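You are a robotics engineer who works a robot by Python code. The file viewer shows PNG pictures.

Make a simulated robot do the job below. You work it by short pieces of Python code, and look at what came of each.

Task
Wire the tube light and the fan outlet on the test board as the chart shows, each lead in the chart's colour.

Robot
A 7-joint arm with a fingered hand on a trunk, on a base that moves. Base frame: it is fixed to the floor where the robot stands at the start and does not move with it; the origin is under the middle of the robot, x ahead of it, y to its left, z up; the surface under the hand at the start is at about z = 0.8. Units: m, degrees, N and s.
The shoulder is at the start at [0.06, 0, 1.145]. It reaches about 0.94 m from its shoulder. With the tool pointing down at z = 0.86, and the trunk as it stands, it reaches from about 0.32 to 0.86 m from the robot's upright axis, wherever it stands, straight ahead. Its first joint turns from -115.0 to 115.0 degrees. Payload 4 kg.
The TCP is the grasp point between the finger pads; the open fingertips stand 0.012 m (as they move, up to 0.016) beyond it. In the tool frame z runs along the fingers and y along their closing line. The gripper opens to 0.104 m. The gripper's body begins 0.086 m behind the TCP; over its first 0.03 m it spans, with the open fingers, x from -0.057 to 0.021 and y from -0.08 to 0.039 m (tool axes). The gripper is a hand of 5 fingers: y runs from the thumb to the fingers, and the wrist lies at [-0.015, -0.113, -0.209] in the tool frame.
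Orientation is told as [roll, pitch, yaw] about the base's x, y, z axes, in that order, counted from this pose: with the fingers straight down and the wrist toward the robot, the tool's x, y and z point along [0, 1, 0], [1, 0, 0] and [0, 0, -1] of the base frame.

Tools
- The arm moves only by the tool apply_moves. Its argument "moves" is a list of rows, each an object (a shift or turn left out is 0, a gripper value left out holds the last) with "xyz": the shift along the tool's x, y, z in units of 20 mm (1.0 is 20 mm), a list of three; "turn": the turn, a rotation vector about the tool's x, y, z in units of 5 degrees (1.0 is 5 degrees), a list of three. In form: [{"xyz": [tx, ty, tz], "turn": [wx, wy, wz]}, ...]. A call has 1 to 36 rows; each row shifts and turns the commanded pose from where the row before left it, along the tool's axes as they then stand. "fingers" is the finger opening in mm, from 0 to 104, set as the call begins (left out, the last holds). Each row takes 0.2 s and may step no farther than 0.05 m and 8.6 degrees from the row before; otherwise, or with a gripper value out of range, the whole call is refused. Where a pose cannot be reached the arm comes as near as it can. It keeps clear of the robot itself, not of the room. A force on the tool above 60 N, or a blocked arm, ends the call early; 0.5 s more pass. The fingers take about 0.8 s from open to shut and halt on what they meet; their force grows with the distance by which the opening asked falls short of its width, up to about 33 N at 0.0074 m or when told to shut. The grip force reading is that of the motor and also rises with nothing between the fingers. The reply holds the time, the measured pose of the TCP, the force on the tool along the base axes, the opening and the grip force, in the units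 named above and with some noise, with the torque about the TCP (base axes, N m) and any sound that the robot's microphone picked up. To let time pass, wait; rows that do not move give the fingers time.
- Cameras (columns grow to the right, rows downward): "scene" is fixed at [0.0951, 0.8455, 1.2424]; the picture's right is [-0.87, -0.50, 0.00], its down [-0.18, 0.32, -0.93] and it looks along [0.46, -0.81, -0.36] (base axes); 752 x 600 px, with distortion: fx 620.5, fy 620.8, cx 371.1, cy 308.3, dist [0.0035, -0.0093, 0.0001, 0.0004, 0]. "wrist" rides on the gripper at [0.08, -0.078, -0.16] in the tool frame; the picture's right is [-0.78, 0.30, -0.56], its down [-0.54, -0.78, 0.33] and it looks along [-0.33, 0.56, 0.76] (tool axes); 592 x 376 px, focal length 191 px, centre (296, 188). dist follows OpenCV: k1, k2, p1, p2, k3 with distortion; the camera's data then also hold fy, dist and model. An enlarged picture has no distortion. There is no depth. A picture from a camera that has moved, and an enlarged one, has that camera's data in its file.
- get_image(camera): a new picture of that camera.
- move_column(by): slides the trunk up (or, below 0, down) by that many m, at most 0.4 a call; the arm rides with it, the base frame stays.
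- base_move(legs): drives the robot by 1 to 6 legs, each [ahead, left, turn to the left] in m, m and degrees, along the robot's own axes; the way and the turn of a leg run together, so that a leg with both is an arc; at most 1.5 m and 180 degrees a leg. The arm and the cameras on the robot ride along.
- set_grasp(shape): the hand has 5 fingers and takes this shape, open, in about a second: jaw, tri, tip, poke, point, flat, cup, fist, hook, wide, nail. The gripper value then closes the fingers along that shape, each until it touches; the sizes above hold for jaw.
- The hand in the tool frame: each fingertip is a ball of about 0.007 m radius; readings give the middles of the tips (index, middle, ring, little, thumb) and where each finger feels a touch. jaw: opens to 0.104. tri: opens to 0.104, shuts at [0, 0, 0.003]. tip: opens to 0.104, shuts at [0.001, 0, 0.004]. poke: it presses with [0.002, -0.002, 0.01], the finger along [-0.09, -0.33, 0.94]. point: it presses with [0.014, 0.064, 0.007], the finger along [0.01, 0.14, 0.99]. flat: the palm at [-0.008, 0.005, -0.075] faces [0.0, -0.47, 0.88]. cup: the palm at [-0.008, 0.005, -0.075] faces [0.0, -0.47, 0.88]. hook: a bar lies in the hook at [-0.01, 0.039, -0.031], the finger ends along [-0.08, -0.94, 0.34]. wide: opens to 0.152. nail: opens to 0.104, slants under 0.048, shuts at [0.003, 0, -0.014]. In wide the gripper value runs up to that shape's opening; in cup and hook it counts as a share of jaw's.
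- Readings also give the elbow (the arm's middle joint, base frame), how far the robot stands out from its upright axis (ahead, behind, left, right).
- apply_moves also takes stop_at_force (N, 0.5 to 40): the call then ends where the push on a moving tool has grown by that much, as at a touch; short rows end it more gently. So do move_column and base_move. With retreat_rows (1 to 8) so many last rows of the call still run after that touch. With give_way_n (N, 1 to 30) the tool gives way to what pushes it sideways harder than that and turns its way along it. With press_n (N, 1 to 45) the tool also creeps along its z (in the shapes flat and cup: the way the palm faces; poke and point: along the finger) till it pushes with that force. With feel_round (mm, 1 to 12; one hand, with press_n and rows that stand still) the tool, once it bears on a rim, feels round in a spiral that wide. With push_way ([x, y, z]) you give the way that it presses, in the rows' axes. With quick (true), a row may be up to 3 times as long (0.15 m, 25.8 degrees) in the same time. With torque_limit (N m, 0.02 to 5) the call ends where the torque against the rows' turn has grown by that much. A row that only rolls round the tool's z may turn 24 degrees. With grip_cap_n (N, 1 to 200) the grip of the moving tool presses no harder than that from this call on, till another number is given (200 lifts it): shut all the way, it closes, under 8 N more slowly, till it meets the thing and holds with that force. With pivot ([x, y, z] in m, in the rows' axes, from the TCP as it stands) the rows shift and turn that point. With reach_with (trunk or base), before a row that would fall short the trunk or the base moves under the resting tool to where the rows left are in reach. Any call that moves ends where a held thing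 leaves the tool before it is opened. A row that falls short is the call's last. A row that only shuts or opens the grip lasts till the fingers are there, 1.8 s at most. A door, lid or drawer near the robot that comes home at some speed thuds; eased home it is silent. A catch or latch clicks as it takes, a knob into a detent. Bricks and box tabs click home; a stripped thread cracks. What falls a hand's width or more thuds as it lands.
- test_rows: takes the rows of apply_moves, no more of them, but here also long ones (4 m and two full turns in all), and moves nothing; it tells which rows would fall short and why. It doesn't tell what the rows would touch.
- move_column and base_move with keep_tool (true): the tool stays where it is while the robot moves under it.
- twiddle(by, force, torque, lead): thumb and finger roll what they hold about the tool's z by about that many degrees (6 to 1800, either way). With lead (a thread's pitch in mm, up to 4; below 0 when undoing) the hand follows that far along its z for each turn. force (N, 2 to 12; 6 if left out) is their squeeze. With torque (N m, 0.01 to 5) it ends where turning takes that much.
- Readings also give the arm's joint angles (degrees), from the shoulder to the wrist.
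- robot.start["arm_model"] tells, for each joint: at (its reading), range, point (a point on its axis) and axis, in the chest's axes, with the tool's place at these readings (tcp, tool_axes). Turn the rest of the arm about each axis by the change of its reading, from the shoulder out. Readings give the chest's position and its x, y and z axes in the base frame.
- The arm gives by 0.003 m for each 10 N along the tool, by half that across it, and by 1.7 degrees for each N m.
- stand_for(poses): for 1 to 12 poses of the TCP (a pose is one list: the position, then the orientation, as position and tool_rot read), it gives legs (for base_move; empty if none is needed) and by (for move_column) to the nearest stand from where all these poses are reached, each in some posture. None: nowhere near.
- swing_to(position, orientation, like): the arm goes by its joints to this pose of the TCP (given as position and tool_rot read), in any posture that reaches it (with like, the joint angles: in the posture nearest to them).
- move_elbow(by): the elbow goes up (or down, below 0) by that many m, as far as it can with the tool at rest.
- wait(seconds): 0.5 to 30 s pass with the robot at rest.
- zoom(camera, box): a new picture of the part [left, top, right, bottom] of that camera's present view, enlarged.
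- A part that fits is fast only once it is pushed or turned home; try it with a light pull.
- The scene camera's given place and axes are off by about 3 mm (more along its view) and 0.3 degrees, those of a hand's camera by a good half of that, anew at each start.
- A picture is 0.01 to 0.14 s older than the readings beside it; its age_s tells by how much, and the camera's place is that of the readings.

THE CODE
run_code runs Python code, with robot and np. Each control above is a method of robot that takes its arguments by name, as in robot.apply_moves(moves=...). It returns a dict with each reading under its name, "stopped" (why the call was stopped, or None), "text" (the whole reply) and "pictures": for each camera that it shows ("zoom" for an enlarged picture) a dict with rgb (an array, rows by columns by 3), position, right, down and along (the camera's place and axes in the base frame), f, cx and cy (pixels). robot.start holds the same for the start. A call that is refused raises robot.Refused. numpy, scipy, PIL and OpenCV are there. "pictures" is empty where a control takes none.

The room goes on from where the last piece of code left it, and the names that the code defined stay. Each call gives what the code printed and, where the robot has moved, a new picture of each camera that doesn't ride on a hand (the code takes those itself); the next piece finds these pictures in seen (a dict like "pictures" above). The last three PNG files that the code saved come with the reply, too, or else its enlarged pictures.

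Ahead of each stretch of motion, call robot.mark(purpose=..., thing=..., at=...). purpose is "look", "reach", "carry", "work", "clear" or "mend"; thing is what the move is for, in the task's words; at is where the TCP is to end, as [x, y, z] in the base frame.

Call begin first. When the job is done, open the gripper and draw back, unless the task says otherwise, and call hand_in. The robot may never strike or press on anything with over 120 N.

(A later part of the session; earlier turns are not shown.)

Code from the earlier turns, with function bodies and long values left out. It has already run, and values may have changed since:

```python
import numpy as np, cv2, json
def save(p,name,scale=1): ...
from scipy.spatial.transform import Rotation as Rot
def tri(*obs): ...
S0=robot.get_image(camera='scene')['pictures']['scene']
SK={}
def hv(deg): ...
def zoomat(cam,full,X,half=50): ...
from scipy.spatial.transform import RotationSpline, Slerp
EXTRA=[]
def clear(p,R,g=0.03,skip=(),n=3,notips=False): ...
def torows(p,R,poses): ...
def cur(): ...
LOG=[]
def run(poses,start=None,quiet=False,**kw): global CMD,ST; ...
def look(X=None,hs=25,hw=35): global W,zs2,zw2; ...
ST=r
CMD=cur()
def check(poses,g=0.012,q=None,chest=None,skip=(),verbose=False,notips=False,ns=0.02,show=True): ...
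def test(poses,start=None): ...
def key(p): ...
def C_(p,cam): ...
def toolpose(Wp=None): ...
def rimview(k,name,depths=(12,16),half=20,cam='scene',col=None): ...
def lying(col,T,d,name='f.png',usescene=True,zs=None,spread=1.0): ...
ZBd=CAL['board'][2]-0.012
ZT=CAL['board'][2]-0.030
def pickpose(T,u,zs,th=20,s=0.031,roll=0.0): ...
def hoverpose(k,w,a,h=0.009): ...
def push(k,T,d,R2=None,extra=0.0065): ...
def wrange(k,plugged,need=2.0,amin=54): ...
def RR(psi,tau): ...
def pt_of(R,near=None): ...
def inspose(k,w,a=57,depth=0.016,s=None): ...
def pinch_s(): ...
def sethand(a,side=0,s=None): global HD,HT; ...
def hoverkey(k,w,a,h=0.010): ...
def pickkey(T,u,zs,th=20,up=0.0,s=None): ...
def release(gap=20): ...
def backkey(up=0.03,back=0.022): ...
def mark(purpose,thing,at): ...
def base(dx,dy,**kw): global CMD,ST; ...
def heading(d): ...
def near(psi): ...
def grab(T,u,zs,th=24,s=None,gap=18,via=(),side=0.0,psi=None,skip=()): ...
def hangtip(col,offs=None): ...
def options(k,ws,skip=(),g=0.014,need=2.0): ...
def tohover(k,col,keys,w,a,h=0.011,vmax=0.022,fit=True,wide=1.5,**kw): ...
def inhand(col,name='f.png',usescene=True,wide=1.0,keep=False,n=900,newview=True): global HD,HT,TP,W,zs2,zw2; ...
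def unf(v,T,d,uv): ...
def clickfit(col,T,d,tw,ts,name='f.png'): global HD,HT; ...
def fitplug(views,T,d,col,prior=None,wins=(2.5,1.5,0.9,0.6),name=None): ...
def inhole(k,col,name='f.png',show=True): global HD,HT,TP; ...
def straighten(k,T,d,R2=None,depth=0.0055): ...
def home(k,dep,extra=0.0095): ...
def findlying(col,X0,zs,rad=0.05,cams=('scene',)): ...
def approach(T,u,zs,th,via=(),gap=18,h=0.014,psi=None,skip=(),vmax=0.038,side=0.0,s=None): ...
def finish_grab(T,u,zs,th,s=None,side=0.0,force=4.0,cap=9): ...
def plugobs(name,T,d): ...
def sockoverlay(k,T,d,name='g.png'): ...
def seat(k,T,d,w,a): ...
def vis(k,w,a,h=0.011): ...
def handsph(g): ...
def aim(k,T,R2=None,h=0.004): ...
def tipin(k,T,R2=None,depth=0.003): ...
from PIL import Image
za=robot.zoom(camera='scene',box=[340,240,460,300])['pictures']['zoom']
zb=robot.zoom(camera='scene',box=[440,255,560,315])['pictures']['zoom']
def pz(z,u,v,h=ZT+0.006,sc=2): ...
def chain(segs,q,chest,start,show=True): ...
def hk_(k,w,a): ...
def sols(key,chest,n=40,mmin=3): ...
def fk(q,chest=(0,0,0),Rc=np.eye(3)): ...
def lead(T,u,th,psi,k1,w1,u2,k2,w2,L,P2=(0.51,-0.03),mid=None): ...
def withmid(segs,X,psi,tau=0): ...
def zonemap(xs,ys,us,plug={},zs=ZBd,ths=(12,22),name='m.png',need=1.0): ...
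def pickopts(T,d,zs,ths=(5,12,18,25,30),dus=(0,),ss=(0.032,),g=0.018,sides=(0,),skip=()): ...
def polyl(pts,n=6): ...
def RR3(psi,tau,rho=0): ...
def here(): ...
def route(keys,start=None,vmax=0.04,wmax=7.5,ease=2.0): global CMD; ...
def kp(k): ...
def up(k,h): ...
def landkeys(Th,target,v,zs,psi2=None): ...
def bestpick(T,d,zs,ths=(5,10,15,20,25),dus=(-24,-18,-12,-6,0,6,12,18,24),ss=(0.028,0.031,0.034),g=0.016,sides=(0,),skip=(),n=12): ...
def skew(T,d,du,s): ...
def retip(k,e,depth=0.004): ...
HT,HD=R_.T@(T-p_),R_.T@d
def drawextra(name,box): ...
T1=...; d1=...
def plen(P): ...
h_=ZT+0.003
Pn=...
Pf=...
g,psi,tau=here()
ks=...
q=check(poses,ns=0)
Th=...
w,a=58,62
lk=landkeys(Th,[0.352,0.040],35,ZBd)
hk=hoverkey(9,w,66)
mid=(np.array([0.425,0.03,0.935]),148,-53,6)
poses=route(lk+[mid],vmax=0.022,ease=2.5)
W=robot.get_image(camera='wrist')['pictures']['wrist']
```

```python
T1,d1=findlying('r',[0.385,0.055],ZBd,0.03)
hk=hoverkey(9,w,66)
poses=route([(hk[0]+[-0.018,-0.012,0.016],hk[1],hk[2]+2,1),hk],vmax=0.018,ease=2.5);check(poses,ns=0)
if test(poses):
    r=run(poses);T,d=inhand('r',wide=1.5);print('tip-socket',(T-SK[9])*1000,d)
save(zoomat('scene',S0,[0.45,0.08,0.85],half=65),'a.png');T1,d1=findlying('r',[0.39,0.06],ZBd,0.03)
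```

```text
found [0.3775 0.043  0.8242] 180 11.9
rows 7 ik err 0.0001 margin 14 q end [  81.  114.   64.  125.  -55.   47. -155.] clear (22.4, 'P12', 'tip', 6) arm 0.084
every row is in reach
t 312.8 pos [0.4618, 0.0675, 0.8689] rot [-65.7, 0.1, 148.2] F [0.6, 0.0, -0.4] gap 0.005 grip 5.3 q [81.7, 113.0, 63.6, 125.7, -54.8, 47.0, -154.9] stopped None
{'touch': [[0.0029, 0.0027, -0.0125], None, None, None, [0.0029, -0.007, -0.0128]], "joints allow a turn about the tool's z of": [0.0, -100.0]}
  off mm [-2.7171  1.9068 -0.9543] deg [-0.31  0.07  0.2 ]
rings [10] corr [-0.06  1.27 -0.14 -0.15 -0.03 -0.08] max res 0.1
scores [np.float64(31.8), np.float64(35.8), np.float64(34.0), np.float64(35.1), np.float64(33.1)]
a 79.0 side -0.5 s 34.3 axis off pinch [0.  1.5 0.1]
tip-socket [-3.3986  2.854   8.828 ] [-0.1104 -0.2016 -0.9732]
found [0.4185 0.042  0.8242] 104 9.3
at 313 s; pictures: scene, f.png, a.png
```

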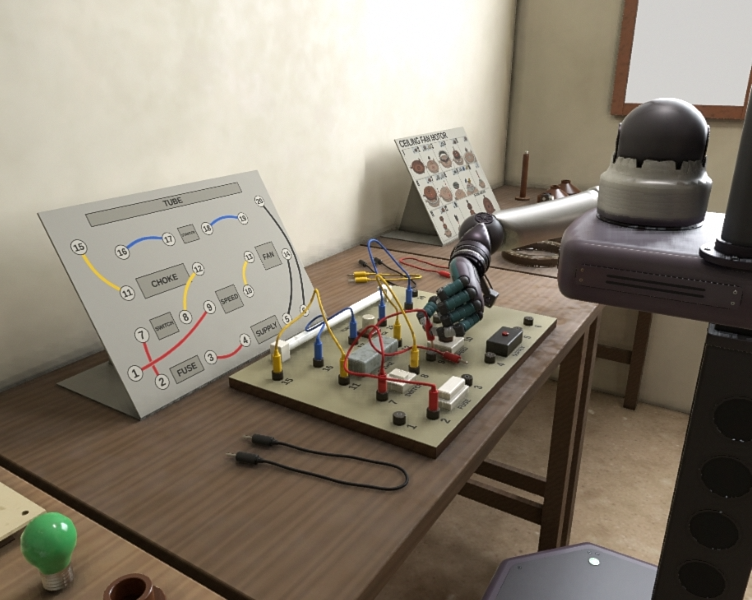

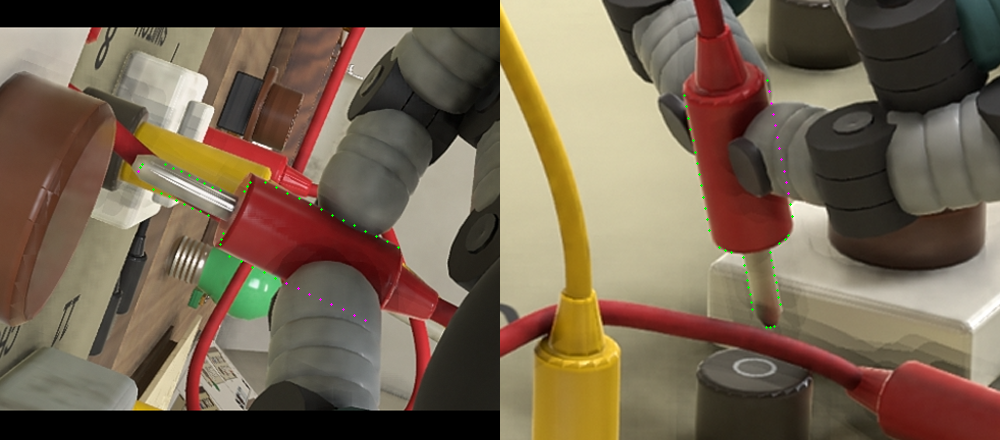

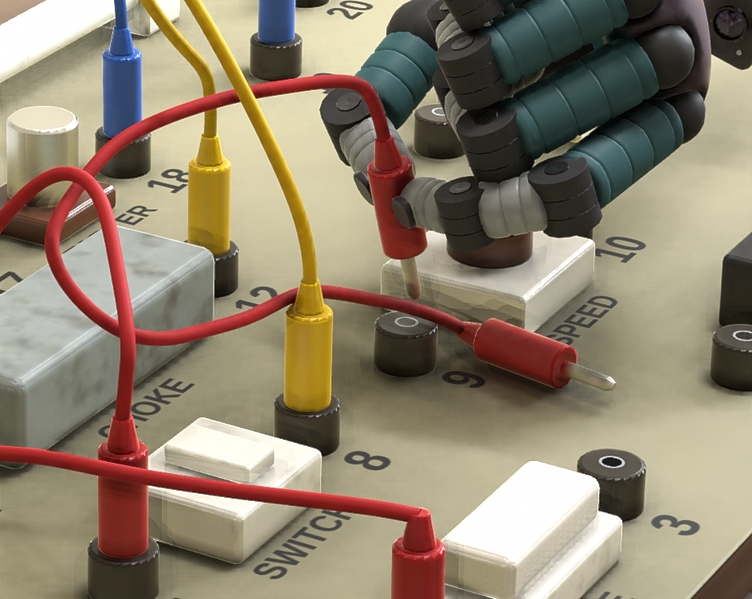

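```python
zs_=zoomat('scene',S0,[0.415,0.06,0.83],half=30);zw_=zoomat('wrist',W,[0.41,0.06,0.83],half=75)
Image.fromarray(np.hstack([zs_['rgb'][:376*0+599],np.pad(zw_['rgb'],((0,599-zw_['rgb'].shape[0]),(0,0),(0,0)))])).save('a.png');print(zs_['rgb'].shape,zw_['rgb'].shape)
```

```text
(599, 752, 3) (376, 592, 3)
at 313 s; pictures: a.png
```

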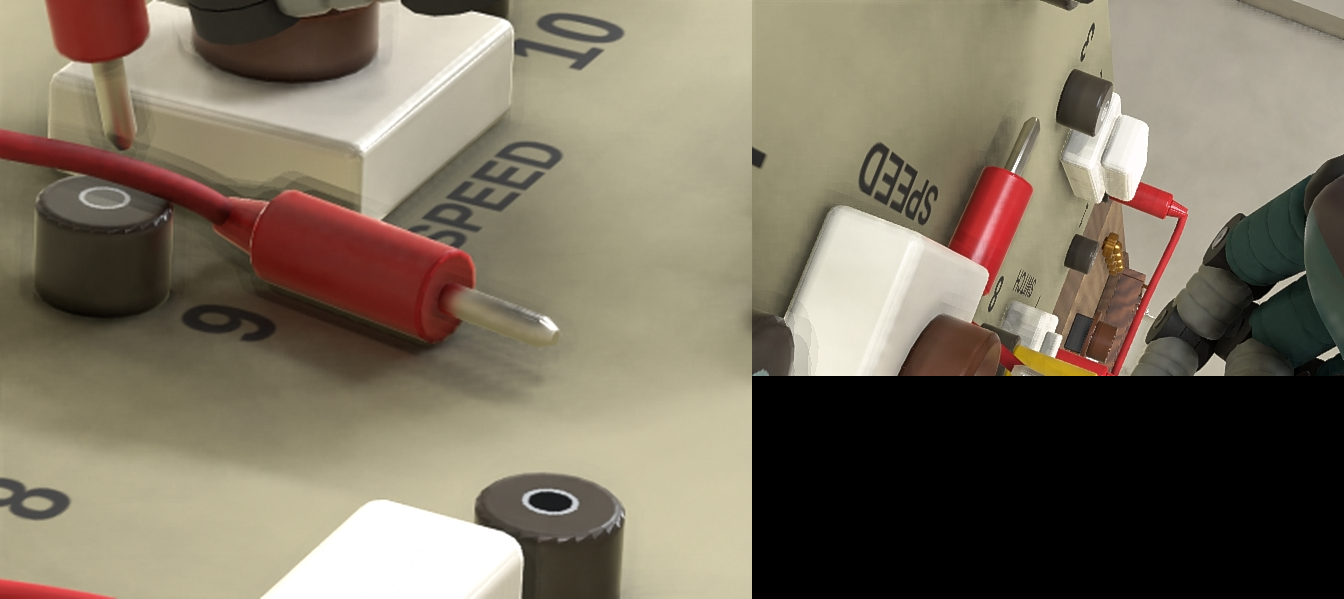

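```python
cs_,cw_=C_(zs_,'scene'),C_(zw_,'wrist')
X,e=tri((cs_,np.array([559,334.])),(cw_,np.array([1036-752,117.])));print('tip',X,e)
T1,d1=lying('r',X,hv(168),usescene=True,zs=None,spread=1.5,name='g.png');print('relief end',T1-0.05*d1)
zs2_=zoomat('scene',S0,SK[9]+[0,0.02,0.012],half=25);zw2_=zoomat('wrist',W,SK[9]+[0,0.02,0.012],half=30)
Image.fromarray(np.hstack([zs2_['rgb'],np.pad(zw2_['rgb'],((0,zs2_['rgb'].shape[0]-zw2_['rgb'].shape[0]),(0,0),(0,0)))])).save('a.png')
```

```text
tip [0.3968 0.0448 0.8237] [0.0007 0.0007]
scores [np.float64(33.6), np.float64(31.3), np.float64(34.4), np.float64(28.9), np.float64(29.1)]
tip [0.3964 0.0456 0.8234] u 166.6 slope -0.2 at30 [0.4256 0.0386 0.8235]
relief end [0.445  0.034  0.8235]
at 313 s; pictures: g.png, a.png
```

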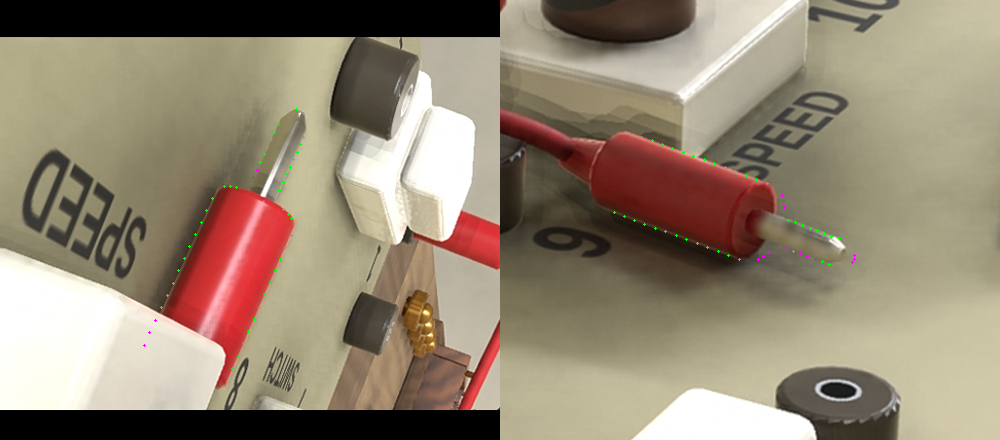

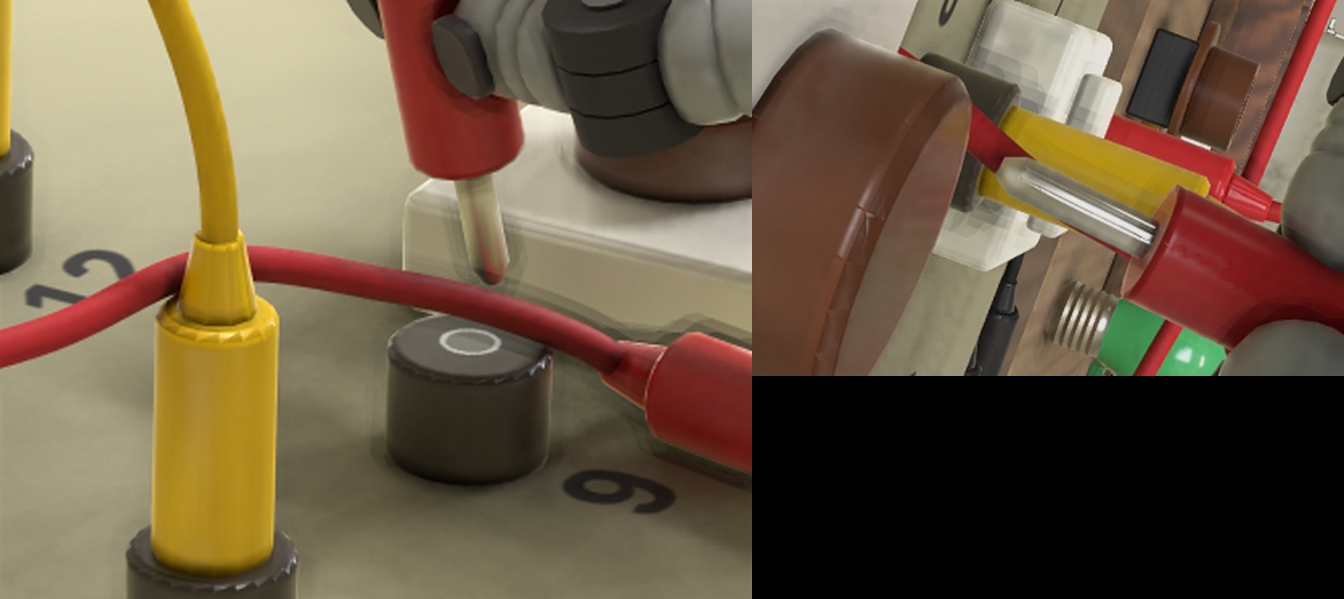

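```python
for l in LOG:
    if 'position' in l and 120<l['t']<186: print(l['t'],l['position'],l['tool_rot'],l['finger_gap'],l.get('heard',''))
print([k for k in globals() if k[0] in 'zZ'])
```

```text
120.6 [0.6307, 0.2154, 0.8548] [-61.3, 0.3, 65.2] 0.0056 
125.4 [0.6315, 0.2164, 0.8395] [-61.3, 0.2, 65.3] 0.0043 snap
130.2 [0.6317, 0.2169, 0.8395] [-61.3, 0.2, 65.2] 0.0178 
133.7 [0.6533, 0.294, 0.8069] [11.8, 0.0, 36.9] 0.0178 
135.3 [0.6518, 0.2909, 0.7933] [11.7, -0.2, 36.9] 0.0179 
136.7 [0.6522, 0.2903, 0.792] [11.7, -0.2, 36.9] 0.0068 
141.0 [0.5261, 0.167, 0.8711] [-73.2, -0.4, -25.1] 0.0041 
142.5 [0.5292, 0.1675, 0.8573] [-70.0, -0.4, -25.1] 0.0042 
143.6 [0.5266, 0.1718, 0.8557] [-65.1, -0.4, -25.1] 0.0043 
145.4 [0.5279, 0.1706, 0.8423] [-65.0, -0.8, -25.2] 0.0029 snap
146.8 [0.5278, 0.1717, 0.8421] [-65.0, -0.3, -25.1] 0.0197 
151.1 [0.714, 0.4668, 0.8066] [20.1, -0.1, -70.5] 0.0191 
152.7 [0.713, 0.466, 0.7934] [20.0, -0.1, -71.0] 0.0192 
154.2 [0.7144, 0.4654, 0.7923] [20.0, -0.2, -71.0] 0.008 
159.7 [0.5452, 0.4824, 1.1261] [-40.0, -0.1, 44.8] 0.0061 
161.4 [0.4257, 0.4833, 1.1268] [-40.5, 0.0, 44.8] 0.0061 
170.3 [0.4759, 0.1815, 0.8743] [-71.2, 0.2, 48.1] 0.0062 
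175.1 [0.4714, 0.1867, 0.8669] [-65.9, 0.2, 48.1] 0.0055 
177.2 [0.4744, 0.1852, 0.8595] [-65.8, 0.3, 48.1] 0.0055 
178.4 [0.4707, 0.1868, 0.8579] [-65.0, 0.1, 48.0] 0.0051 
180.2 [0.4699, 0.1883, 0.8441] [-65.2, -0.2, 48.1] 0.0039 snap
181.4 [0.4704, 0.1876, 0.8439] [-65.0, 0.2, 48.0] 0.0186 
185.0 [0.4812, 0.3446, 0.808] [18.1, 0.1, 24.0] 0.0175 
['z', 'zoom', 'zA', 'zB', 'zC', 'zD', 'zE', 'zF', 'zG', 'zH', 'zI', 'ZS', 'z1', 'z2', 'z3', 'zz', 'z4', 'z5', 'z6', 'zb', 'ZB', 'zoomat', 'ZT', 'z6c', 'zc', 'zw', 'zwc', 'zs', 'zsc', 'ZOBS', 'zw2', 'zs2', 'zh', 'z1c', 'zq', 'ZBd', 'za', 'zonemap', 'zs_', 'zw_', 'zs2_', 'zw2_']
at 313 s; pictures: none, as the robot has not moved
```

```python
g,psi,tau=here();print(g,psi,tau)
ks=[(g+[-0.008,-0.006,0.02],psi,-63,0),(np.array([0.42,0.02,0.935]),148,-53,4),(np.array([0.385,0.0,1.05]),148,-42,8),(np.array([0.375,0.02,1.185]),143,-38,8),(np.array([0.365,0.20,1.215]),118,-38,5),(np.array([0.352,0.43,1.145]),72,-38,0)]
poses=route(ks,vmax=0.033,ease=3);q=check(poses,ns=0,verbose=True);test(poses)
hk=hoverkey(1,-65,68)
ch=np.array(ST['chest position']);pk=pickkey(np.array([0.43,0.42,0]),95,ZT,18);h9=hoverkey(9,58,66)
chain([('in1',[(np.array([0.352,0.44,1.095]),72,-38),(np.array([0.36,0.39,1.025]),62,-42),up(hk,0.03),hk]),('pick',[up(hk,0.02),(np.array([0.41,0.32,0.89]),15,-25),up(pk,0.04),pk]),('in9',[up(pk,0.04),(np.array([0.42,0.27,0.95]),50,0),(np.array([0.42,0.12,0.96]),115,-30),up(h9,0.03),h9])],q,ch,poses[-1]);
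options(1,[-100,-90,-80,-70,-60,-55,-50]);print([(w_,vis(1,w_,66)) for w_ in(-110,-100,-90,-80,-70,-60,-50)])
```

```text
[0.4602 0.0565 0.8732] 148.0 -66.00000000000001
0 [0.4619 0.0637 0.8773] [  81.  112.   65.  126.  -54.   47. -153.] 0.0 (25.8, 'P12', 'tip')
1 [0.454  0.0573 0.8932] [  81.  108.   67.  129.  -54.   46. -148.] 0.0 (39.7, 'P12', 'tip')
2 [0.4377 0.0409 0.9118] [  82.  101.   70.  134.  -53.   47. -142.] 0.0 (67.7, 'y128', 'tip')
3 [0.4213 0.0261 0.935 ] [  83.   93.   76.  139.  -52.   47. -135.] 0.0001 (91.3, 'supply', 'itip')
4 [0.4091 0.0176 0.9639] [  85.   88.   84.  142.  -47.   50. -129.] 0.0001 (116.4, 'supply', 'itip')
5 [0.3991 0.0112 0.9941] [  86.   83.   94.  144.  -41.   53. -124.] 0.0001 (145.0, 'supply', 'idip')
6 [0.3917 0.0074 1.0254] [  87.   79.  103.  144.  -35.   56. -120.] 0.0 (172.3, 'y128', 'ttip')
7 [0.3873 0.0069 1.0576] [  87.   77.  112.  142.  -28.   60. -116.] 0.0 (192.7, 'y128', 'ttip')
8 [0.3849 0.0088 1.0899] [  87.   74.  120.  140.  -23.   63. -112.] 0.0 (214.0, 'y128', 'ttip')
9 [0.383  0.0121 1.1221] [  87.   71.  126.  137.  -18.   65. -108.] 0.0 (236.6, 'y128', 'ttip')
10 [0.3813 0.0176 1.1541] [  86.   68.  132.  134.  -14.   66. -104.] 0.0 (260.2, 'y128', 'ttip')
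11 [0.3784 0.0318 1.1818] [ 87.  63. 137. 131. -11.  65. -99.] 0.0 (279.3, 'y128', 'ttip')
12 [0.3764 0.0624 1.1922] [ 86.  57. 140. 131.  -9.  58. -93.] 0.0 (280.4, 'y128', 'ttip')
13 [0.3751 0.0943 1.1983] [ 85.  51. 143. 130.  -8.  52. -88.] 0.0 (280.6, 'y128', 'ttip')
14 [0.374  0.1265 1.2025] [ 85.  44. 145. 130.  -6.  45. -82.] 0.0 (282.7, 'y128', 'ttip')
15 [0.3729 0.1588 1.2055] [ 83.  38. 147. 128.  -8.  40. -74.] 0.0004 (286.9, 'y128', 'tip')
16 [0.3717 0.1912 1.2071] [ 78.  32. 147. 126. -15.  35. -60.] 0.0004 (291.8, 'y128', 'tip')
17 [0.3702 0.2236 1.2067] [ 74.  26. 147. 124. -22.  32. -46.] 0.0002 (298.5, 'y128', 'tip')
18 [0.3687 0.2558 1.2034] [ 71.  18. 147. 121. -29.  29. -31.] 0.0002 (304.4, 'r72', 'ttip')
19 [0.3671 0.2877 1.1972] [ 69.  11. 147. 117. -36.  28. -16.] 0.0002 (304.1, 'r72', 'tip')
20 [0.3655 0.3189 1.1884] [ 68.   3. 147. 113. -41.  28.  -3.] 0.0002 (304.1, 'r72', 'tip')
21 [0.3639 0.3493 1.1774] [ 68.  -6. 147. 108. -44.  30.   8.] 0.0002 (305.6, 'r72', 'tip')
22 [0.3622 0.379  1.1643] [ 67. -14. 147. 103. -44.  32.  17.] 0.0001 (308.9, 'r72', 'tip')
23 [0.3607 0.4055 1.1508] [ 68. -18. 147.  97. -43.  36.  23.] 0.0292 (313.7, 'r72', 'tip')
24 [0.3597 0.4219 1.1415] [ 69. -18. 147.  93. -42.  38.  27.] 0.0699 (317.7, 'r72', 'tip')
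25 [0.3593 0.4289 1.1373] [ 69. -18. 147.  92. -42.  39.  29.] 0.0871 (319.7, 'r72', 'tip')
rows 26 ik err 0.0871 margin 0 q end [ 69. -18. 147.  92. -42.  39.  29.] clear (25.8, 'P12', 'tip', 0) arm 0.095
would fall short: row 24, 25 (row 24: joint 2 at its end (1 is at the shoulder); short by 0.019 m and 4.0 degrees; another posture of the arm reaches the last pose; with reach_with the robot looks for a place from which the rows are in reach)
   in1 11 err 0.333 margin 0 j2 dq 11 [ 78. -18. 147. 110. -50.  57.  80.]
   pick 13 err 0.405 margin 0 j2 dq 58 [ 90. -18. 147. 122.  22. -23.  61.]
   in9 24 err 0.854 margin 0 j2 dq 82 [ 112.  -18.  130.  134. -153. -115. -172.]
1 w -100 final a 69 (3.3, 'table', 'cam') tip-in a None (-1.9, 'r72', 'itip')
1 w -90 final a 69 (3.3, 'table', 'cam') tip-in a None (-4.8, 'r72', 'idip')
1 w -80 final a 69 (4.1, 'table', 'cam') tip-in a 75 (4.0, 'table', 'cam')
1 w -70 final a 72 (11.9, 'P2', 'tip') tip-in a 78 (11.1, 'P2', 'tip')
1 w -60 final a 72 (5.6, 'P2', 'tip') tip-in a 78 (4.7, 'P2', 'tip')
1 w -55 final a 72 (2.6, 'P2', 'tip') tip-in a None (-9.4, 'P2', 'tip')
1 w -50 final a None (-1.1, 'P2', 'tip') tip-in a None (-8.3, 'P2', 'tip')
[(-110, (np.float64(-0.4), 'wr3')), (-100, (np.float64(-33.7), 'wr3')), (-90, (np.float64(-22.6), 'wr3')), (-80, (np.float64(-6.1), 'back3')), (-70, (np.float64(-2.2), 'back3')), (-60, (np.float64(-0.7), 'back2')), (-50, (np.float64(0.8), 'back1'))]
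at 313 s; pictures: scene
```

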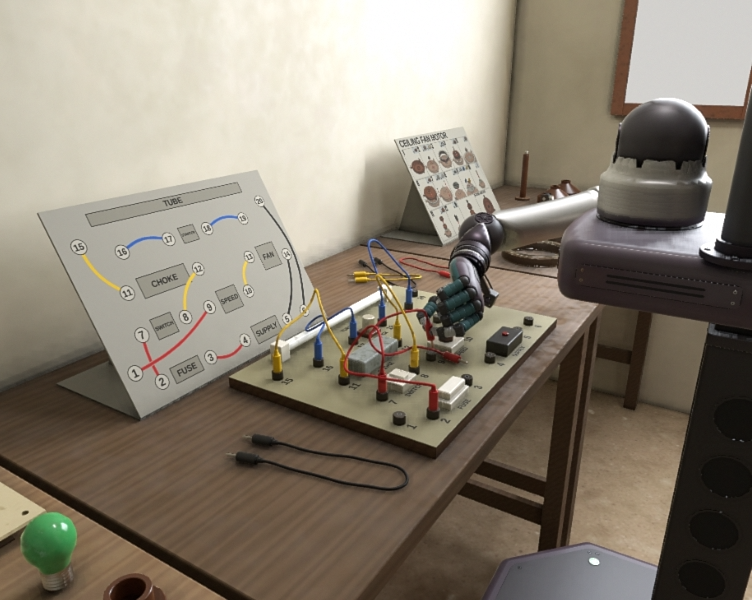

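```python
def after(pe,psiH):
    return [('in1',[(np.array([pe[0],pe[1],1.095]),psiH,-38),(np.array([pe[0]+0.008,pe[1]-0.05,1.025]),psiH-8,-42),up(hk,0.03),hk]),('pick',[up(hk,0.02),(np.array([0.41,0.32,0.89]),15,-25),up(pk,0.04),pk]),('in9',[up(pk,0.04),(np.array([0.42,0.27,0.95]),50,0),(np.array([0.42,0.12,0.96]),115,-30),up(h9,0.03),h9])]
qn=np.array(ST['joint angles'])
for dz in(0,0.1):
  for xm in(0.39,0.42):
    for psiH,pe in((110,[0.375,0.385]),(80,[0.355,0.42])):
        ks=[(g+[-0.008,-0.006,0.02],psi,-63,0),(np.array([0.425,0.02,0.935]),148,-53,0),(np.array([xm,0.02,1.05]),148,-42,0),(np.array([xm,0.05,1.17]),148,-36,0),(np.array([xm,0.22,1.185]),140,-36,0),(np.r_[pe,1.14],psiH,-38,0)]
        wv,out,q,_=chain([('go',ks)]+after(pe,psiH),qn,ch+[0,0,dz],CMD,False);print(dz,xm,psiH,out,np.round(q))
```

```text
0 0.39 110 ['go m11(j4)', 'in1 m0(j1)', 'pick m7(j1)', 'in9 m0(j7) E642'] [ 69.  93.  54. 125. 162. -33.  -5.]
0 0.39 80 ['go m11(j4)', 'in1 m29(j1)', 'pick m0(j7)', 'in9 m0(j5)'] [  58.   80.   45.  125. -164.  -32.  -36.]
0 0.42 110 ['go m15(j4)', 'in1 m0(j1)', 'pick m7(j1)', 'in9 m0(j7) E642'] [ 69.  93.  54. 125. 162. -33.  -5.]
0 0.42 80 ['go m15(j4)', 'in1 m27(j1)', 'pick m0(j7)', 'in9 m0(j5)'] [  58.   80.   45.  125. -164.  -32.  -36.]
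0.1 0.39 110 ['go m10(j4)', 'in1 m22(j1)', 'pick m28(j1)', 'in9 m11(j4)'] [-18.  85. -24. 113. -84. -96. -89.]
0.1 0.39 80 ['go m0(j1) E267', 'in1 m0(j1) E6', 'pick m5(j1)', 'in9 m0(j1)'] [ -33.   93.  -36.  113.  -71. -113.  -85.]
0.1 0.42 110 ['go m13(j7)', 'in1 m19(j1)', 'pick m21(j1)', 'in9 m11(j4)'] [ -22.   86.  -27.  113.  -81. -100.  -88.]
0.1 0.42 80 ['go m0(j1) E203', 'in1 m0(j1)', 'pick m5(j1)', 'in9 m0(j1)'] [ -33.   93.  -36.  113.  -71. -113.  -85.]
at 313 s; pictures: none, as the robot has not moved
```

```python
for dz,xm,psiH,pe in((0,0.41,80,[0.355,0.42]),(0,0.41,95,[0.365,0.40]),(0.08,0.41,110,[0.375,0.385])):
    ks=[(g+[-0.008,-0.006,0.02],psi,-63,0),(np.array([0.425,0.02,0.935]),148,-53,0),(np.array([xm,0.02,1.05]),148,-42,0),(np.array([xm,0.05,1.17]),148,-36,0),(np.array([xm,0.22,1.185]),140,-36,0),(np.r_[pe,1.14],psiH,-38,0)]
    print(dz,psiH);wv,out,q,_=chain([('go',ks)]+after(pe,psiH),qn,ch+[0,0,dz],CMD,True)
```

```text
0 80
   go 20 err 0.000 margin 14 j4 dq 34 [-71.  22.  18.  97. -69.  44.  38.]
   in1 12 err 0.000 margin 28 j1 dq 10 [-83.  66.   3.  92. -67.  83.  83.]
   pick 13 err 0.001 margin 0 j7 dq 21 [ -61.   62.   14.  100. -114.   38.  172.]
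   in9 24 err 0.000 margin 0 j5 dq 15 [  58.   80.   45.  125. -164.  -32.  -36.]
0 95
   go 18 err 0.000 margin 14 j4 dq 39 [-68.  15.  14. 106. -65.  24.  24.]
   in1 13 err 0.000 margin 26 j1 dq 22 [-84.  66.   1.  92. -65.  82.  83.]
   pick 13 err 0.001 margin 0 j7 dq 22 [ -61.   62.   14.  100. -114.   38.  172.]
   in9 24 err 0.000 margin 0 j5 dq 15 [  58.   80.   45.  125. -164.  -32.  -36.]
0.08 110
   go 16 err 0.000 margin 14 j4 dq 40 [-72.  20.  -1. 115.   5.  -6. -57.]
   in1 15 err 0.000 margin 12 j1 dq 13 [-91.  79.  -9.  84. 123. -74. -97.]
   pick 13 err 0.000 margin 0 j1 dq 19 [-112.   93.  -51.   92.  127.   13.  -12.]
   in9 24 err 0.579 margin 0 j1 dq 17 [ -81.  133.  -38.  148.  164.  115. -172.]
at 313 s; pictures: none, as the robot has not moved
```

```python
for bx,by in((0.0,0.12),(0.04,0.12),(-0.03,0.13)):
  for psiA in(125,100):
    sh=np.array([bx-0.1365,by+0.1036,0])
    ks=[(g+[-0.008,-0.006,0.02],psi,-63,0),(np.array([0.425,0.02,0.935]),148,-53,0),(np.array([0.415,0.01,1.05]),143,-42,0),(np.array([0.415,0.02,1.175]),psiA,-36,0)]
    wv,out,q,st=chain([('lift',ks)],qn,ch,CMD,False);print(bx,by,psiA,out,np.round(q))
    wv,out,q,_=chain([('go',[(np.array([0.352,0.44,1.14]),65,-38)])]+after([0.352,0.44],65),q,ch+sh,(st[0]+sh,st[1]),True)
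```

```text
0.0 0.12 125 ['lift m13(j4)'] [ 90.  63. 130. 132. -14.  56. -90.]
   go 9 err 0.001 margin 0 j3 dq 36 [ 86.  -2. 147. 121. -65.  29.  35.]
   in1 10 err 0.316 margin 0 j2 dq 21 [ 108.  -18.  147.  135. -105.   51.  126.]
   pick 13 err 0.371 margin 0 j2 dq 25 [ 112.  -18.  147.  132. -164.   36.  172.]
   in9 24 err 0.752 margin 0 j1 dq 54 [ 112.  -18.  123.  152. -164.  115.  172.]
0.0 0.12 100 ['lift m2(j3)'] [108.  54. 145. 139. -13.  42. -69.]
   go 6 err 0.003 margin 0 j3 dq 29 [ 86.  -2. 147. 121. -65.  29.  35.]
   in1 10 err 0.316 margin 0 j2 dq 21 [ 108.  -18.  147.  135. -105.   51.  126.]
   pick 13 err 0.371 margin 0 j2 dq 25 [ 112.  -18.  147.  132. -164.   36.  172.]
   in9 24 err 0.752 margin 0 j1 dq 54 [ 112.  -18.  123.  152. -164.  115.  172.]
0.04 0.12 125 ['lift m13(j4)'] [ 90.  63. 130. 132. -14.  56. -90.]
   go 9 err 0.001 margin 0 j3 dq 38 [ 78.   2. 147. 124. -68.  36.  40.]
   in1 10 err 0.300 margin 0 j2 dq 17 [101. -18. 147. 137. -98.  49. 124.]
   pick 13 err 0.350 margin 0 j2 dq 23 [ 112.  -18.  147.  136. -160.   38.  172.]
   in9 24 err 0.760 margin 0 j1 dq 59 [ 112.  -18.  123.  152. -164.  115.  172.]
0.04 0.12 100 ['lift m2(j3)'] [108.  54. 145. 139. -13.  42. -69.]
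   go 5 err 0.008 margin 0 j3 dq 40 [ 78.   2. 147. 124. -68.  36.  40.]
   in1 10 err 0.300 margin 0 j2 dq 17 [101. -18. 147. 137. -98.  49. 124.]
   pick 13 err 0.350 margin 0 j2 dq 23 [ 112.  -18.  147.  136. -160.   38.  172.]
   in9 24 err 0.760 margin 0 j1 dq 59 [ 112.  -18.  123.  152. -164.  115.  172.]
-0.03 0.13 125 ['lift m13(j4)'] [ 90.  63. 130. 132. -14.  56. -90.]
   go 9 err 0.000 margin 0 j3 dq 31 [ 92.  -3. 147. 120. -63.  24.  29.]
   in1 10 err 0.323 margin 0 j2 dq 27 [ 112.  -18.  147.  134. -112.   52.  127.]
   pick 13 err 0.379 margin 0 j1 dq 30 [ 112.  -18.  147.  129. -164.   35.  172.]
   in9 24 err 0.748 margin 0 j1 dq 60 [ 112.  -18.  123.  152. -164.  115.  172.]
-0.03 0.13 100 ['lift m2(j3)'] [108.  54. 145. 139. -13.  42. -69.]
   go 6 err 0.003 margin 0 j3 dq 26 [ 92.  -3. 147. 120. -63.  24.  29.]
   in1 10 err 0.323 margin 0 j2 dq 27 [ 112.  -18.  147.  134. -112.   52.  127.]
   pick 13 err 0.379 margin 0 j1 dq 30 [ 112.  -18.  147.  129. -164.   35.  172.]
   in9 24 err 0.748 margin 0 j1 dq 60 [ 112.  -18.  123.  152. -164.  115.  172.]
at 313 s; pictures: none, as the robot has not moved
```

```python
def longtest(segs,n=36,start=None):
    st=start or CMD;P=[];ends=[]
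    for nm,keys in segs:
        pp=route(keys,start=st,vmax=0.02,wmax=4,ease=1);P+=pp;st=pp[-1];ends.append((nm,len(P)))
    idx=sorted(set(list(np.linspace(0,len(P)-1,n-len(ends)+1).round().astype(int)[1:])+[e-1 for _,e in ends]))[:n]
    t=robot.test_rows(moves=torows(*(start or CMD),[P[i] for i in idx]))['text'].split('fingertips at')[0]
    print(t.strip()[:330],[(nm,idx.index(e-1)+1) for nm,e in ends if e-1 in idx])
for xm,psiH,pe,pm in((0.41,80,[0.355,0.42],140),(0.41,95,[0.365,0.40],140),(0.41,110,[0.375,0.385],140),(0.43,80,[0.355,0.42],148),(0.41,65,[0.352,0.44],140)):
    ks=[(g+[-0.008,-0.006,0.02],psi,-63,0),(np.array([0.425,0.02,0.935]),148,-53,0),(np.array([xm,0.02,1.05]),148,-42,0),(np.array([xm,0.05,1.17]),148,-36,0),(np.array([xm,0.22,1.185]),pm,-36,0),(np.r_[pe,1.14],psiH,-38,0)]
    print(xm,psiH);longtest([('go',ks)]+after(pe,psiH))
```

```text
0.41 80
every row is in reach [('go', 10), ('in1', 16), ('pick', 23), ('in9', 35)]
0.41 95
every row is in reach [('go', 9), ('in1', 16), ('pick', 23), ('in9', 35)]
0.41 110
would fall short: row 10 (row 10: the arm would meet the robot's body; short by 0.066 m and 13.0 degrees; another posture of the arm reaches the last pose; with reach_with the robot looks for a place from which the rows are in reach) [('go', 8), ('in1', 15), ('pick', 22), ('in9', 34)]
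0.43 80
every row is in reach [('go', 10), ('in1', 16), ('pick', 22), ('in9', 33)]
0.41 65
every row is in reach [('go', 11), ('in1', 16), ('pick', 22), ('in9', 33)]
at 313 s; pictures: scene
```

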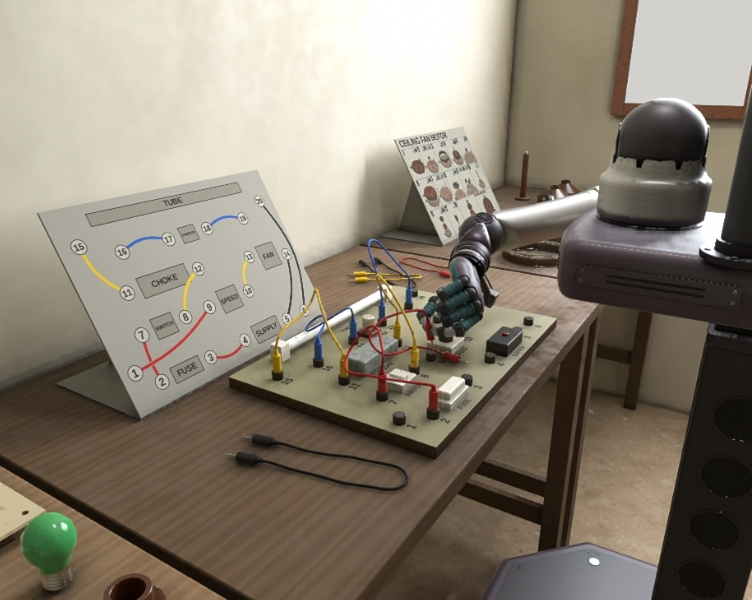

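```python
ks=[(g+[-0.008,-0.006,0.02],psi,-63,0),(np.array([0.42,0.015,0.935]),148,-53,0),(np.array([0.40,0.0,1.05]),148,-42,0),(np.array([0.408,0.03,1.17]),148,-36,0)]
poses=route(ks,vmax=0.028,ease=2.5);check(poses,ns=0);mark('mend','red lead for 1-9, lay its free plug down anew',poses[-1][0])
if test(poses): r=run(poses)
save(zoomat('scene',S0,[0.43,0.08,0.89],half=70),'a.png')
```

```text
rows 14 ik err 0.0000 margin 13 q end [  76.   66.  122.  125.  -13.   68. -105.] clear (25.9, 'P12', 'tip', 0) arm 0.095
every row is in reach
t 316.6 pos [0.4069, 0.0381, 1.1618] rot [-36.1, 0.2, 148.3] F [-0.1, -0.4, 0.4] gap 0.0044 grip 5.3 q [76.0, 67.1, 122.5, 126.2, -13.0, 68.1, -105.2] stopped None
{'touch': [[0.0025, 0.0032, -0.0108], None, None, None, [0.0027, -0.0084, -0.0132]], "joints allow a turn about the tool's z of": [80.0, -140.0]}
  off mm [-3.7816  1.5441 -0.2931] deg [-0.02 -0.22  0.3 ]
at 317 s; pictures: scene, a.png
```

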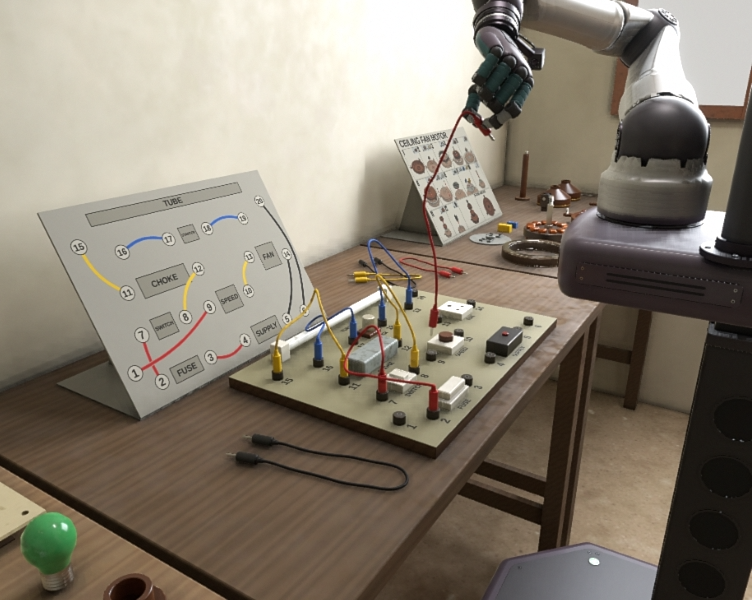

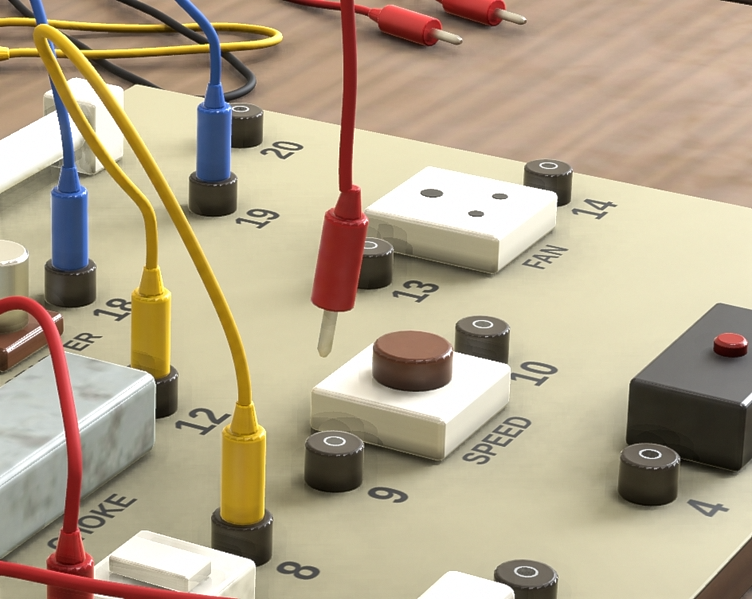

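```python
ks=[(np.array([0.405,0.22,1.187]),140,-36,0),(np.array([0.358,0.425,1.135]),74,-38,0)]
poses=route(ks,vmax=0.03,ease=2.5);check(poses,ns=0);longtest([('go',ks)]+after([0.358,0.425],74))
mark('carry','red lead for 1-9',poses[-1][0])
if test(poses):
    r=run(poses);Th=hangtip('r',offs=[0.43,0.425,0.87])
```

```text
rows 18 ik err 0.0002 margin 25 q end [-70.  26.  21.  94. -71.  50.  43.] clear (239.4, 'y128', 'tip', 3) arm 0.362
every row is in reach [('go', 7), ('in1', 13), ('pick', 21), ('in9', 34)]
every row is in reach
t 323.8 pos [0.3588, 0.4267, 1.1247] rot [-38.2, -0.1, 74.6] F [-0.6, -0.5, -1.0] gap 0.0044 grip 5.3 q [-68.1, 25.2, 25.1, 94.7, -72.5, 51.6, 44.3] stopped None
{'touch': [[0.0033, 0.0026, -0.0125], None, None, None, [0.002, -0.0066, -0.0108]], "joints allow a turn about the tool's z of": [130.0, -130.0]}
  off mm [-6.5023  2.5455 -2.6415] deg [ 0.04 -0.22  0.6 ]
hang guess [0.411 0.412 0.86 ] 17.7
scores [np.float64(59.2), np.float64(59.2)]
hanging tip [0.4081 0.4168 0.8367] [ 0.0149 -0.0293 -0.9995] from pinch [ 0.0501 -0.0082 -0.2983]
at 325 s; pictures: scene, h.png
```

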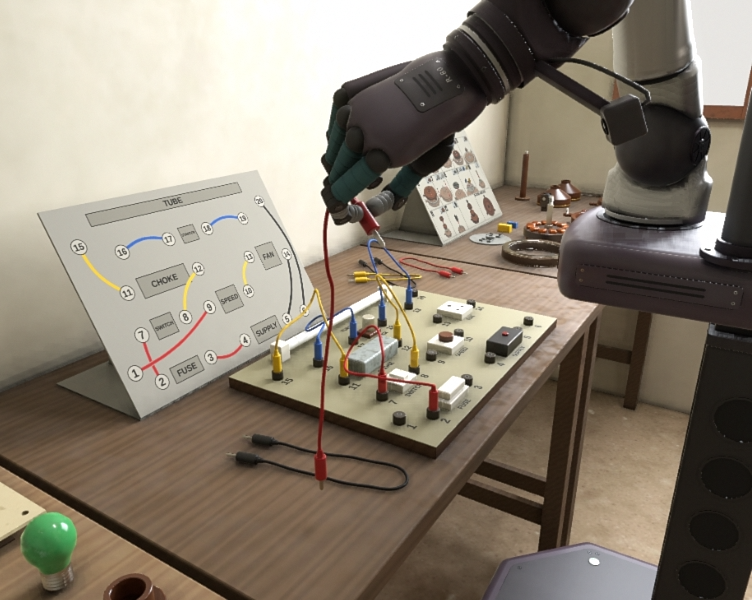

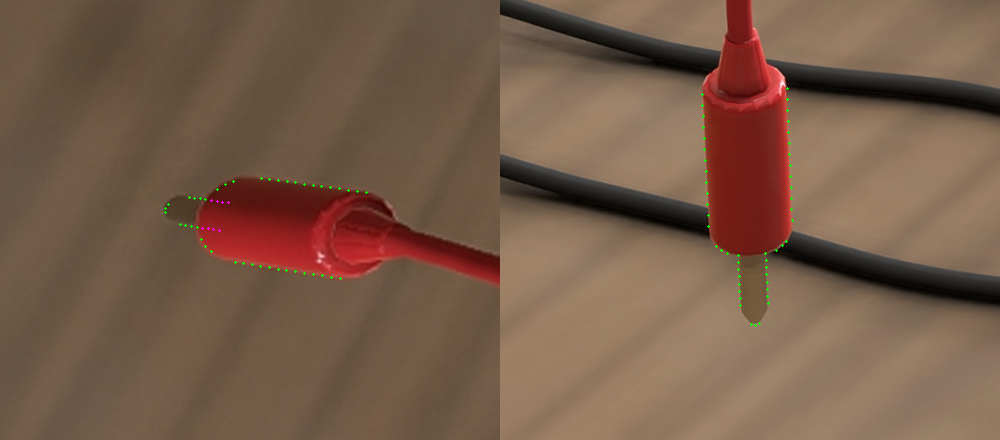

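```python
for a_ in(58,62,66): print(a_,[(w_,float(vis(1,w_,a_)[0])) for w_ in(-75,-70,-65,-60,-55)])
for w_ in(-65,-60,-57): print(w_,clear(*kp(hoverkey(1,w_,62,-0.004)),0.014,skip=('s1',),n=2),clear(*inspose(1,w_,64,depth=0.021,s=0.034),0.014,skip=('s1',),n=2))
```

```text
58 [(-75, 10.7), (-70, 13.3), (-65, 13.3), (-60, 13.4), (-55, 14.7)]
62 [(-75, 2.4), (-70, 5.4), (-65, 6.3), (-60, 6.4), (-55, 8.3)]
66 [(-75, -6.0), (-70, -2.2), (-65, -0.8), (-60, -0.7), (-55, 2.0)]
-65 [(-1.3, 'P2', 'tip'), (3.9, 'r72', 'ttip')] [(8.6, 'P2', 'tip'), (16.0, 'board', 'itip')]
-60 [(-4.0, 'P2', 'tip'), (2.6, 'r72', 'tip')] [(5.5, 'P2', 'tip'), (16.0, 'board', 'itip')]
-57 [(-5.5, 'P2', 'tip'), (1.3, 'r72', 'tip')] [(3.6, 'P2', 'tip'), (16.0, 'board', 'itip')]
at 325 s; pictures: none, as the robot has not moved
```

```python
w,a=-73,66
print(vis(1,w,62),clear(*kp(hoverkey(1,w,62,-0.004)),0.014,skip=('s1',),n=3),clear(*inspose(1,w,a,depth=0.021,s=0.034),0.014,skip=('s1',),n=2))
lk=landkeys(Th,[0.43,0.445],-85,ZT,psi2=64)
hk=hoverkey(1,w,62);mark('carry','red plug for socket 1',kp(hk)[0])
T,d=tohover(1,'r',lk+[(np.array([0.40,0.315,0.965]),42,-48)],w,62)
save(zoomat('scene',S0,[0.44,0.3,0.85],half=100),'a.png')
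```

```text
(np.float64(3.4), 'back3') [(3.5, 'P2', 'tip'), (4.4, 'r72', 'idip'), (31.8, 'P7', 'idip')] [(13.6, 'P2', 'tip'), (15.9, 'board', 'itip')]
rows 21 ik err 0.0001 margin 30 q end [-76.  64.   8.  91. -65.  85.  87.] clear (3.7, 'P2', 'tip', 20) arm 0.133
every row is in reach
t 329.8 pos [0.4154, 0.2184, 0.8694] rot [-62.1, 0.0, 17.2] F [-0.2, -0.6, -0.3] gap 0.005 grip 5.3 q [-77.2, 63.8, 7.0, 92.0, -63.7, 83.9, 87.7] stopped None
{'touch': [[0.0021, 0.0026, -0.011], None, None, None, [0.0026, -0.0071, -0.0127]], "joints allow a turn about the tool's z of": [80.0, -170.0]}
  off mm [-3.5718  0.9245 -0.5562] deg [-0.1  -0.03  0.2 ]
rings [1] corr [-0.34  0.25 -0.09 -0.12 -0.17 -0.01] max res 0.2
scores [np.float64(22.1), np.float64(22.1), np.float64(22.0), np.float64(22.1), np.float64(22.1)]
a 84.0 side -2.0 s 35.4 axis off pinch [-0.1  0.4  0.7]
tip-socket [-7.2868  2.9173  9.8093] [-0.1446  0.3461 -0.927 ]
at 330 s; pictures: scene, f.png, a.png
```

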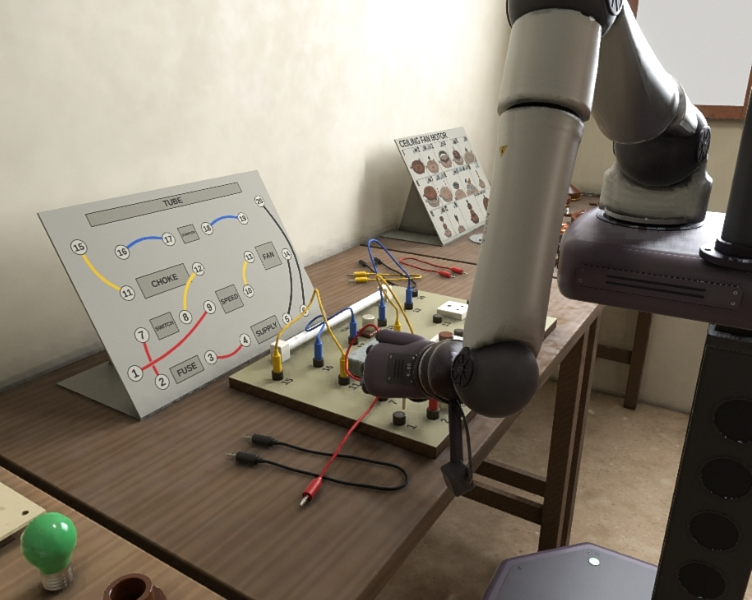

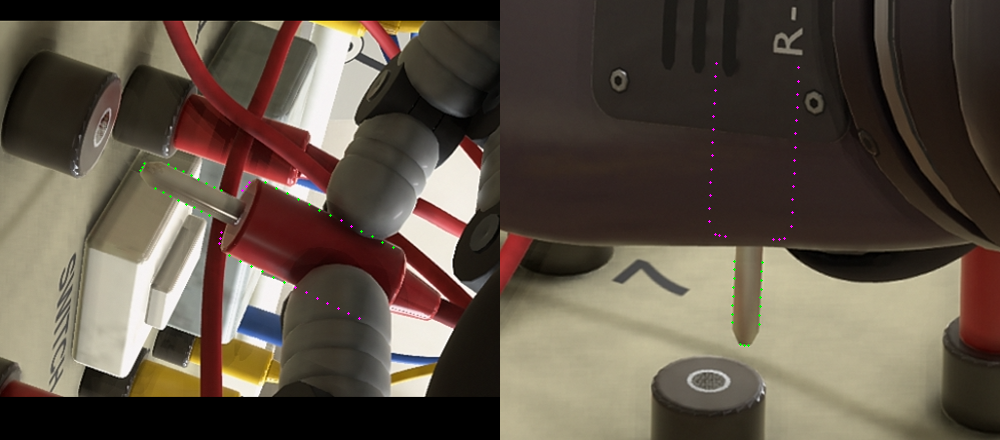

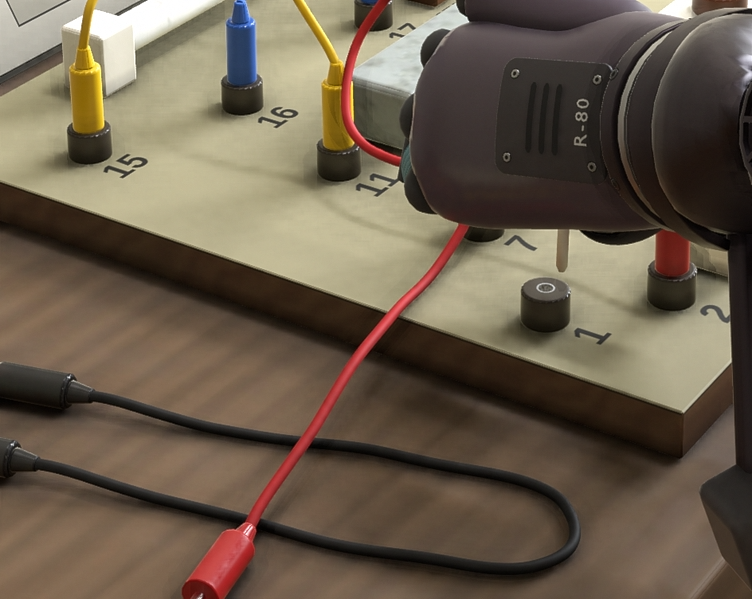

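```python
def aim(k,T,R2=None,h=0.004,f=0.15):
    e=T-SK[k];pm=(TP[0]+cur()[0])/2;Rc=CMD[1];R2=Rc if R2 is None else R2
    pb=f*pm+(1-f)*CMD[0];t0=pb+Rc@HT;t1=t0-e+[0,0,h];sl=Slerp([0,1],Rot.from_matrix([Rc,R2]));P=[]
    for s in(0.3,0.7,1): Rs=sl(s).as_matrix();P.append((t0+(t1-t0)*s-Rs@HT,Rs))
    print('clear',clear(*P[-1],0.012,n=2,skip=('s%d'%k,)))
    return run(P)
mark('work','red plug into socket 1',inspose(1,w,a,s=pinch_s())[0])
r=aim(1,T,h=0.0045);T,d=inhand('r',wide=0.6);print('tip-socket',(T-SK[1])*1000,d)
```

```text
clear [(1.5, 'P2', 'tip'), (1.8, 'r72', 'idip')]
t 331.0 pos [0.4218, 0.2164, 0.8631] rot [-62.1, 0.0, 17.3] F [-0.1, 0.7, -0.1] gap 0.0051 grip 5.5 q [-76.8, 64.5, 6.5, 91.9, -64.3, 83.0, 87.9] stopped None
{'touch': [[0.0027, 0.0033, -0.0111], None, None, None, [0.0027, -0.0071, -0.0133]], "joints allow a turn about the tool's z of": [80.0, -170.0]}
  off mm [-3.8559  1.6886 -1.439 ] deg [-0.1  -0.03  0.3 ]
rings [] corr [0. 0. 0. 0. 0. 0.] max res 0.0
scores [np.float64(21.6), np.float64(19.9), np.float64(21.7), np.float64(23.1), np.float64(23.3)]
a 86.2 side -0.1 s 34.2 axis off pinch [ 0.  -0.8 -0.5]
tip-socket [-2.0448  2.9091  6.9818] [-0.1222  0.3897 -0.9128]
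at 331 s; pictures: scene, f.png
```

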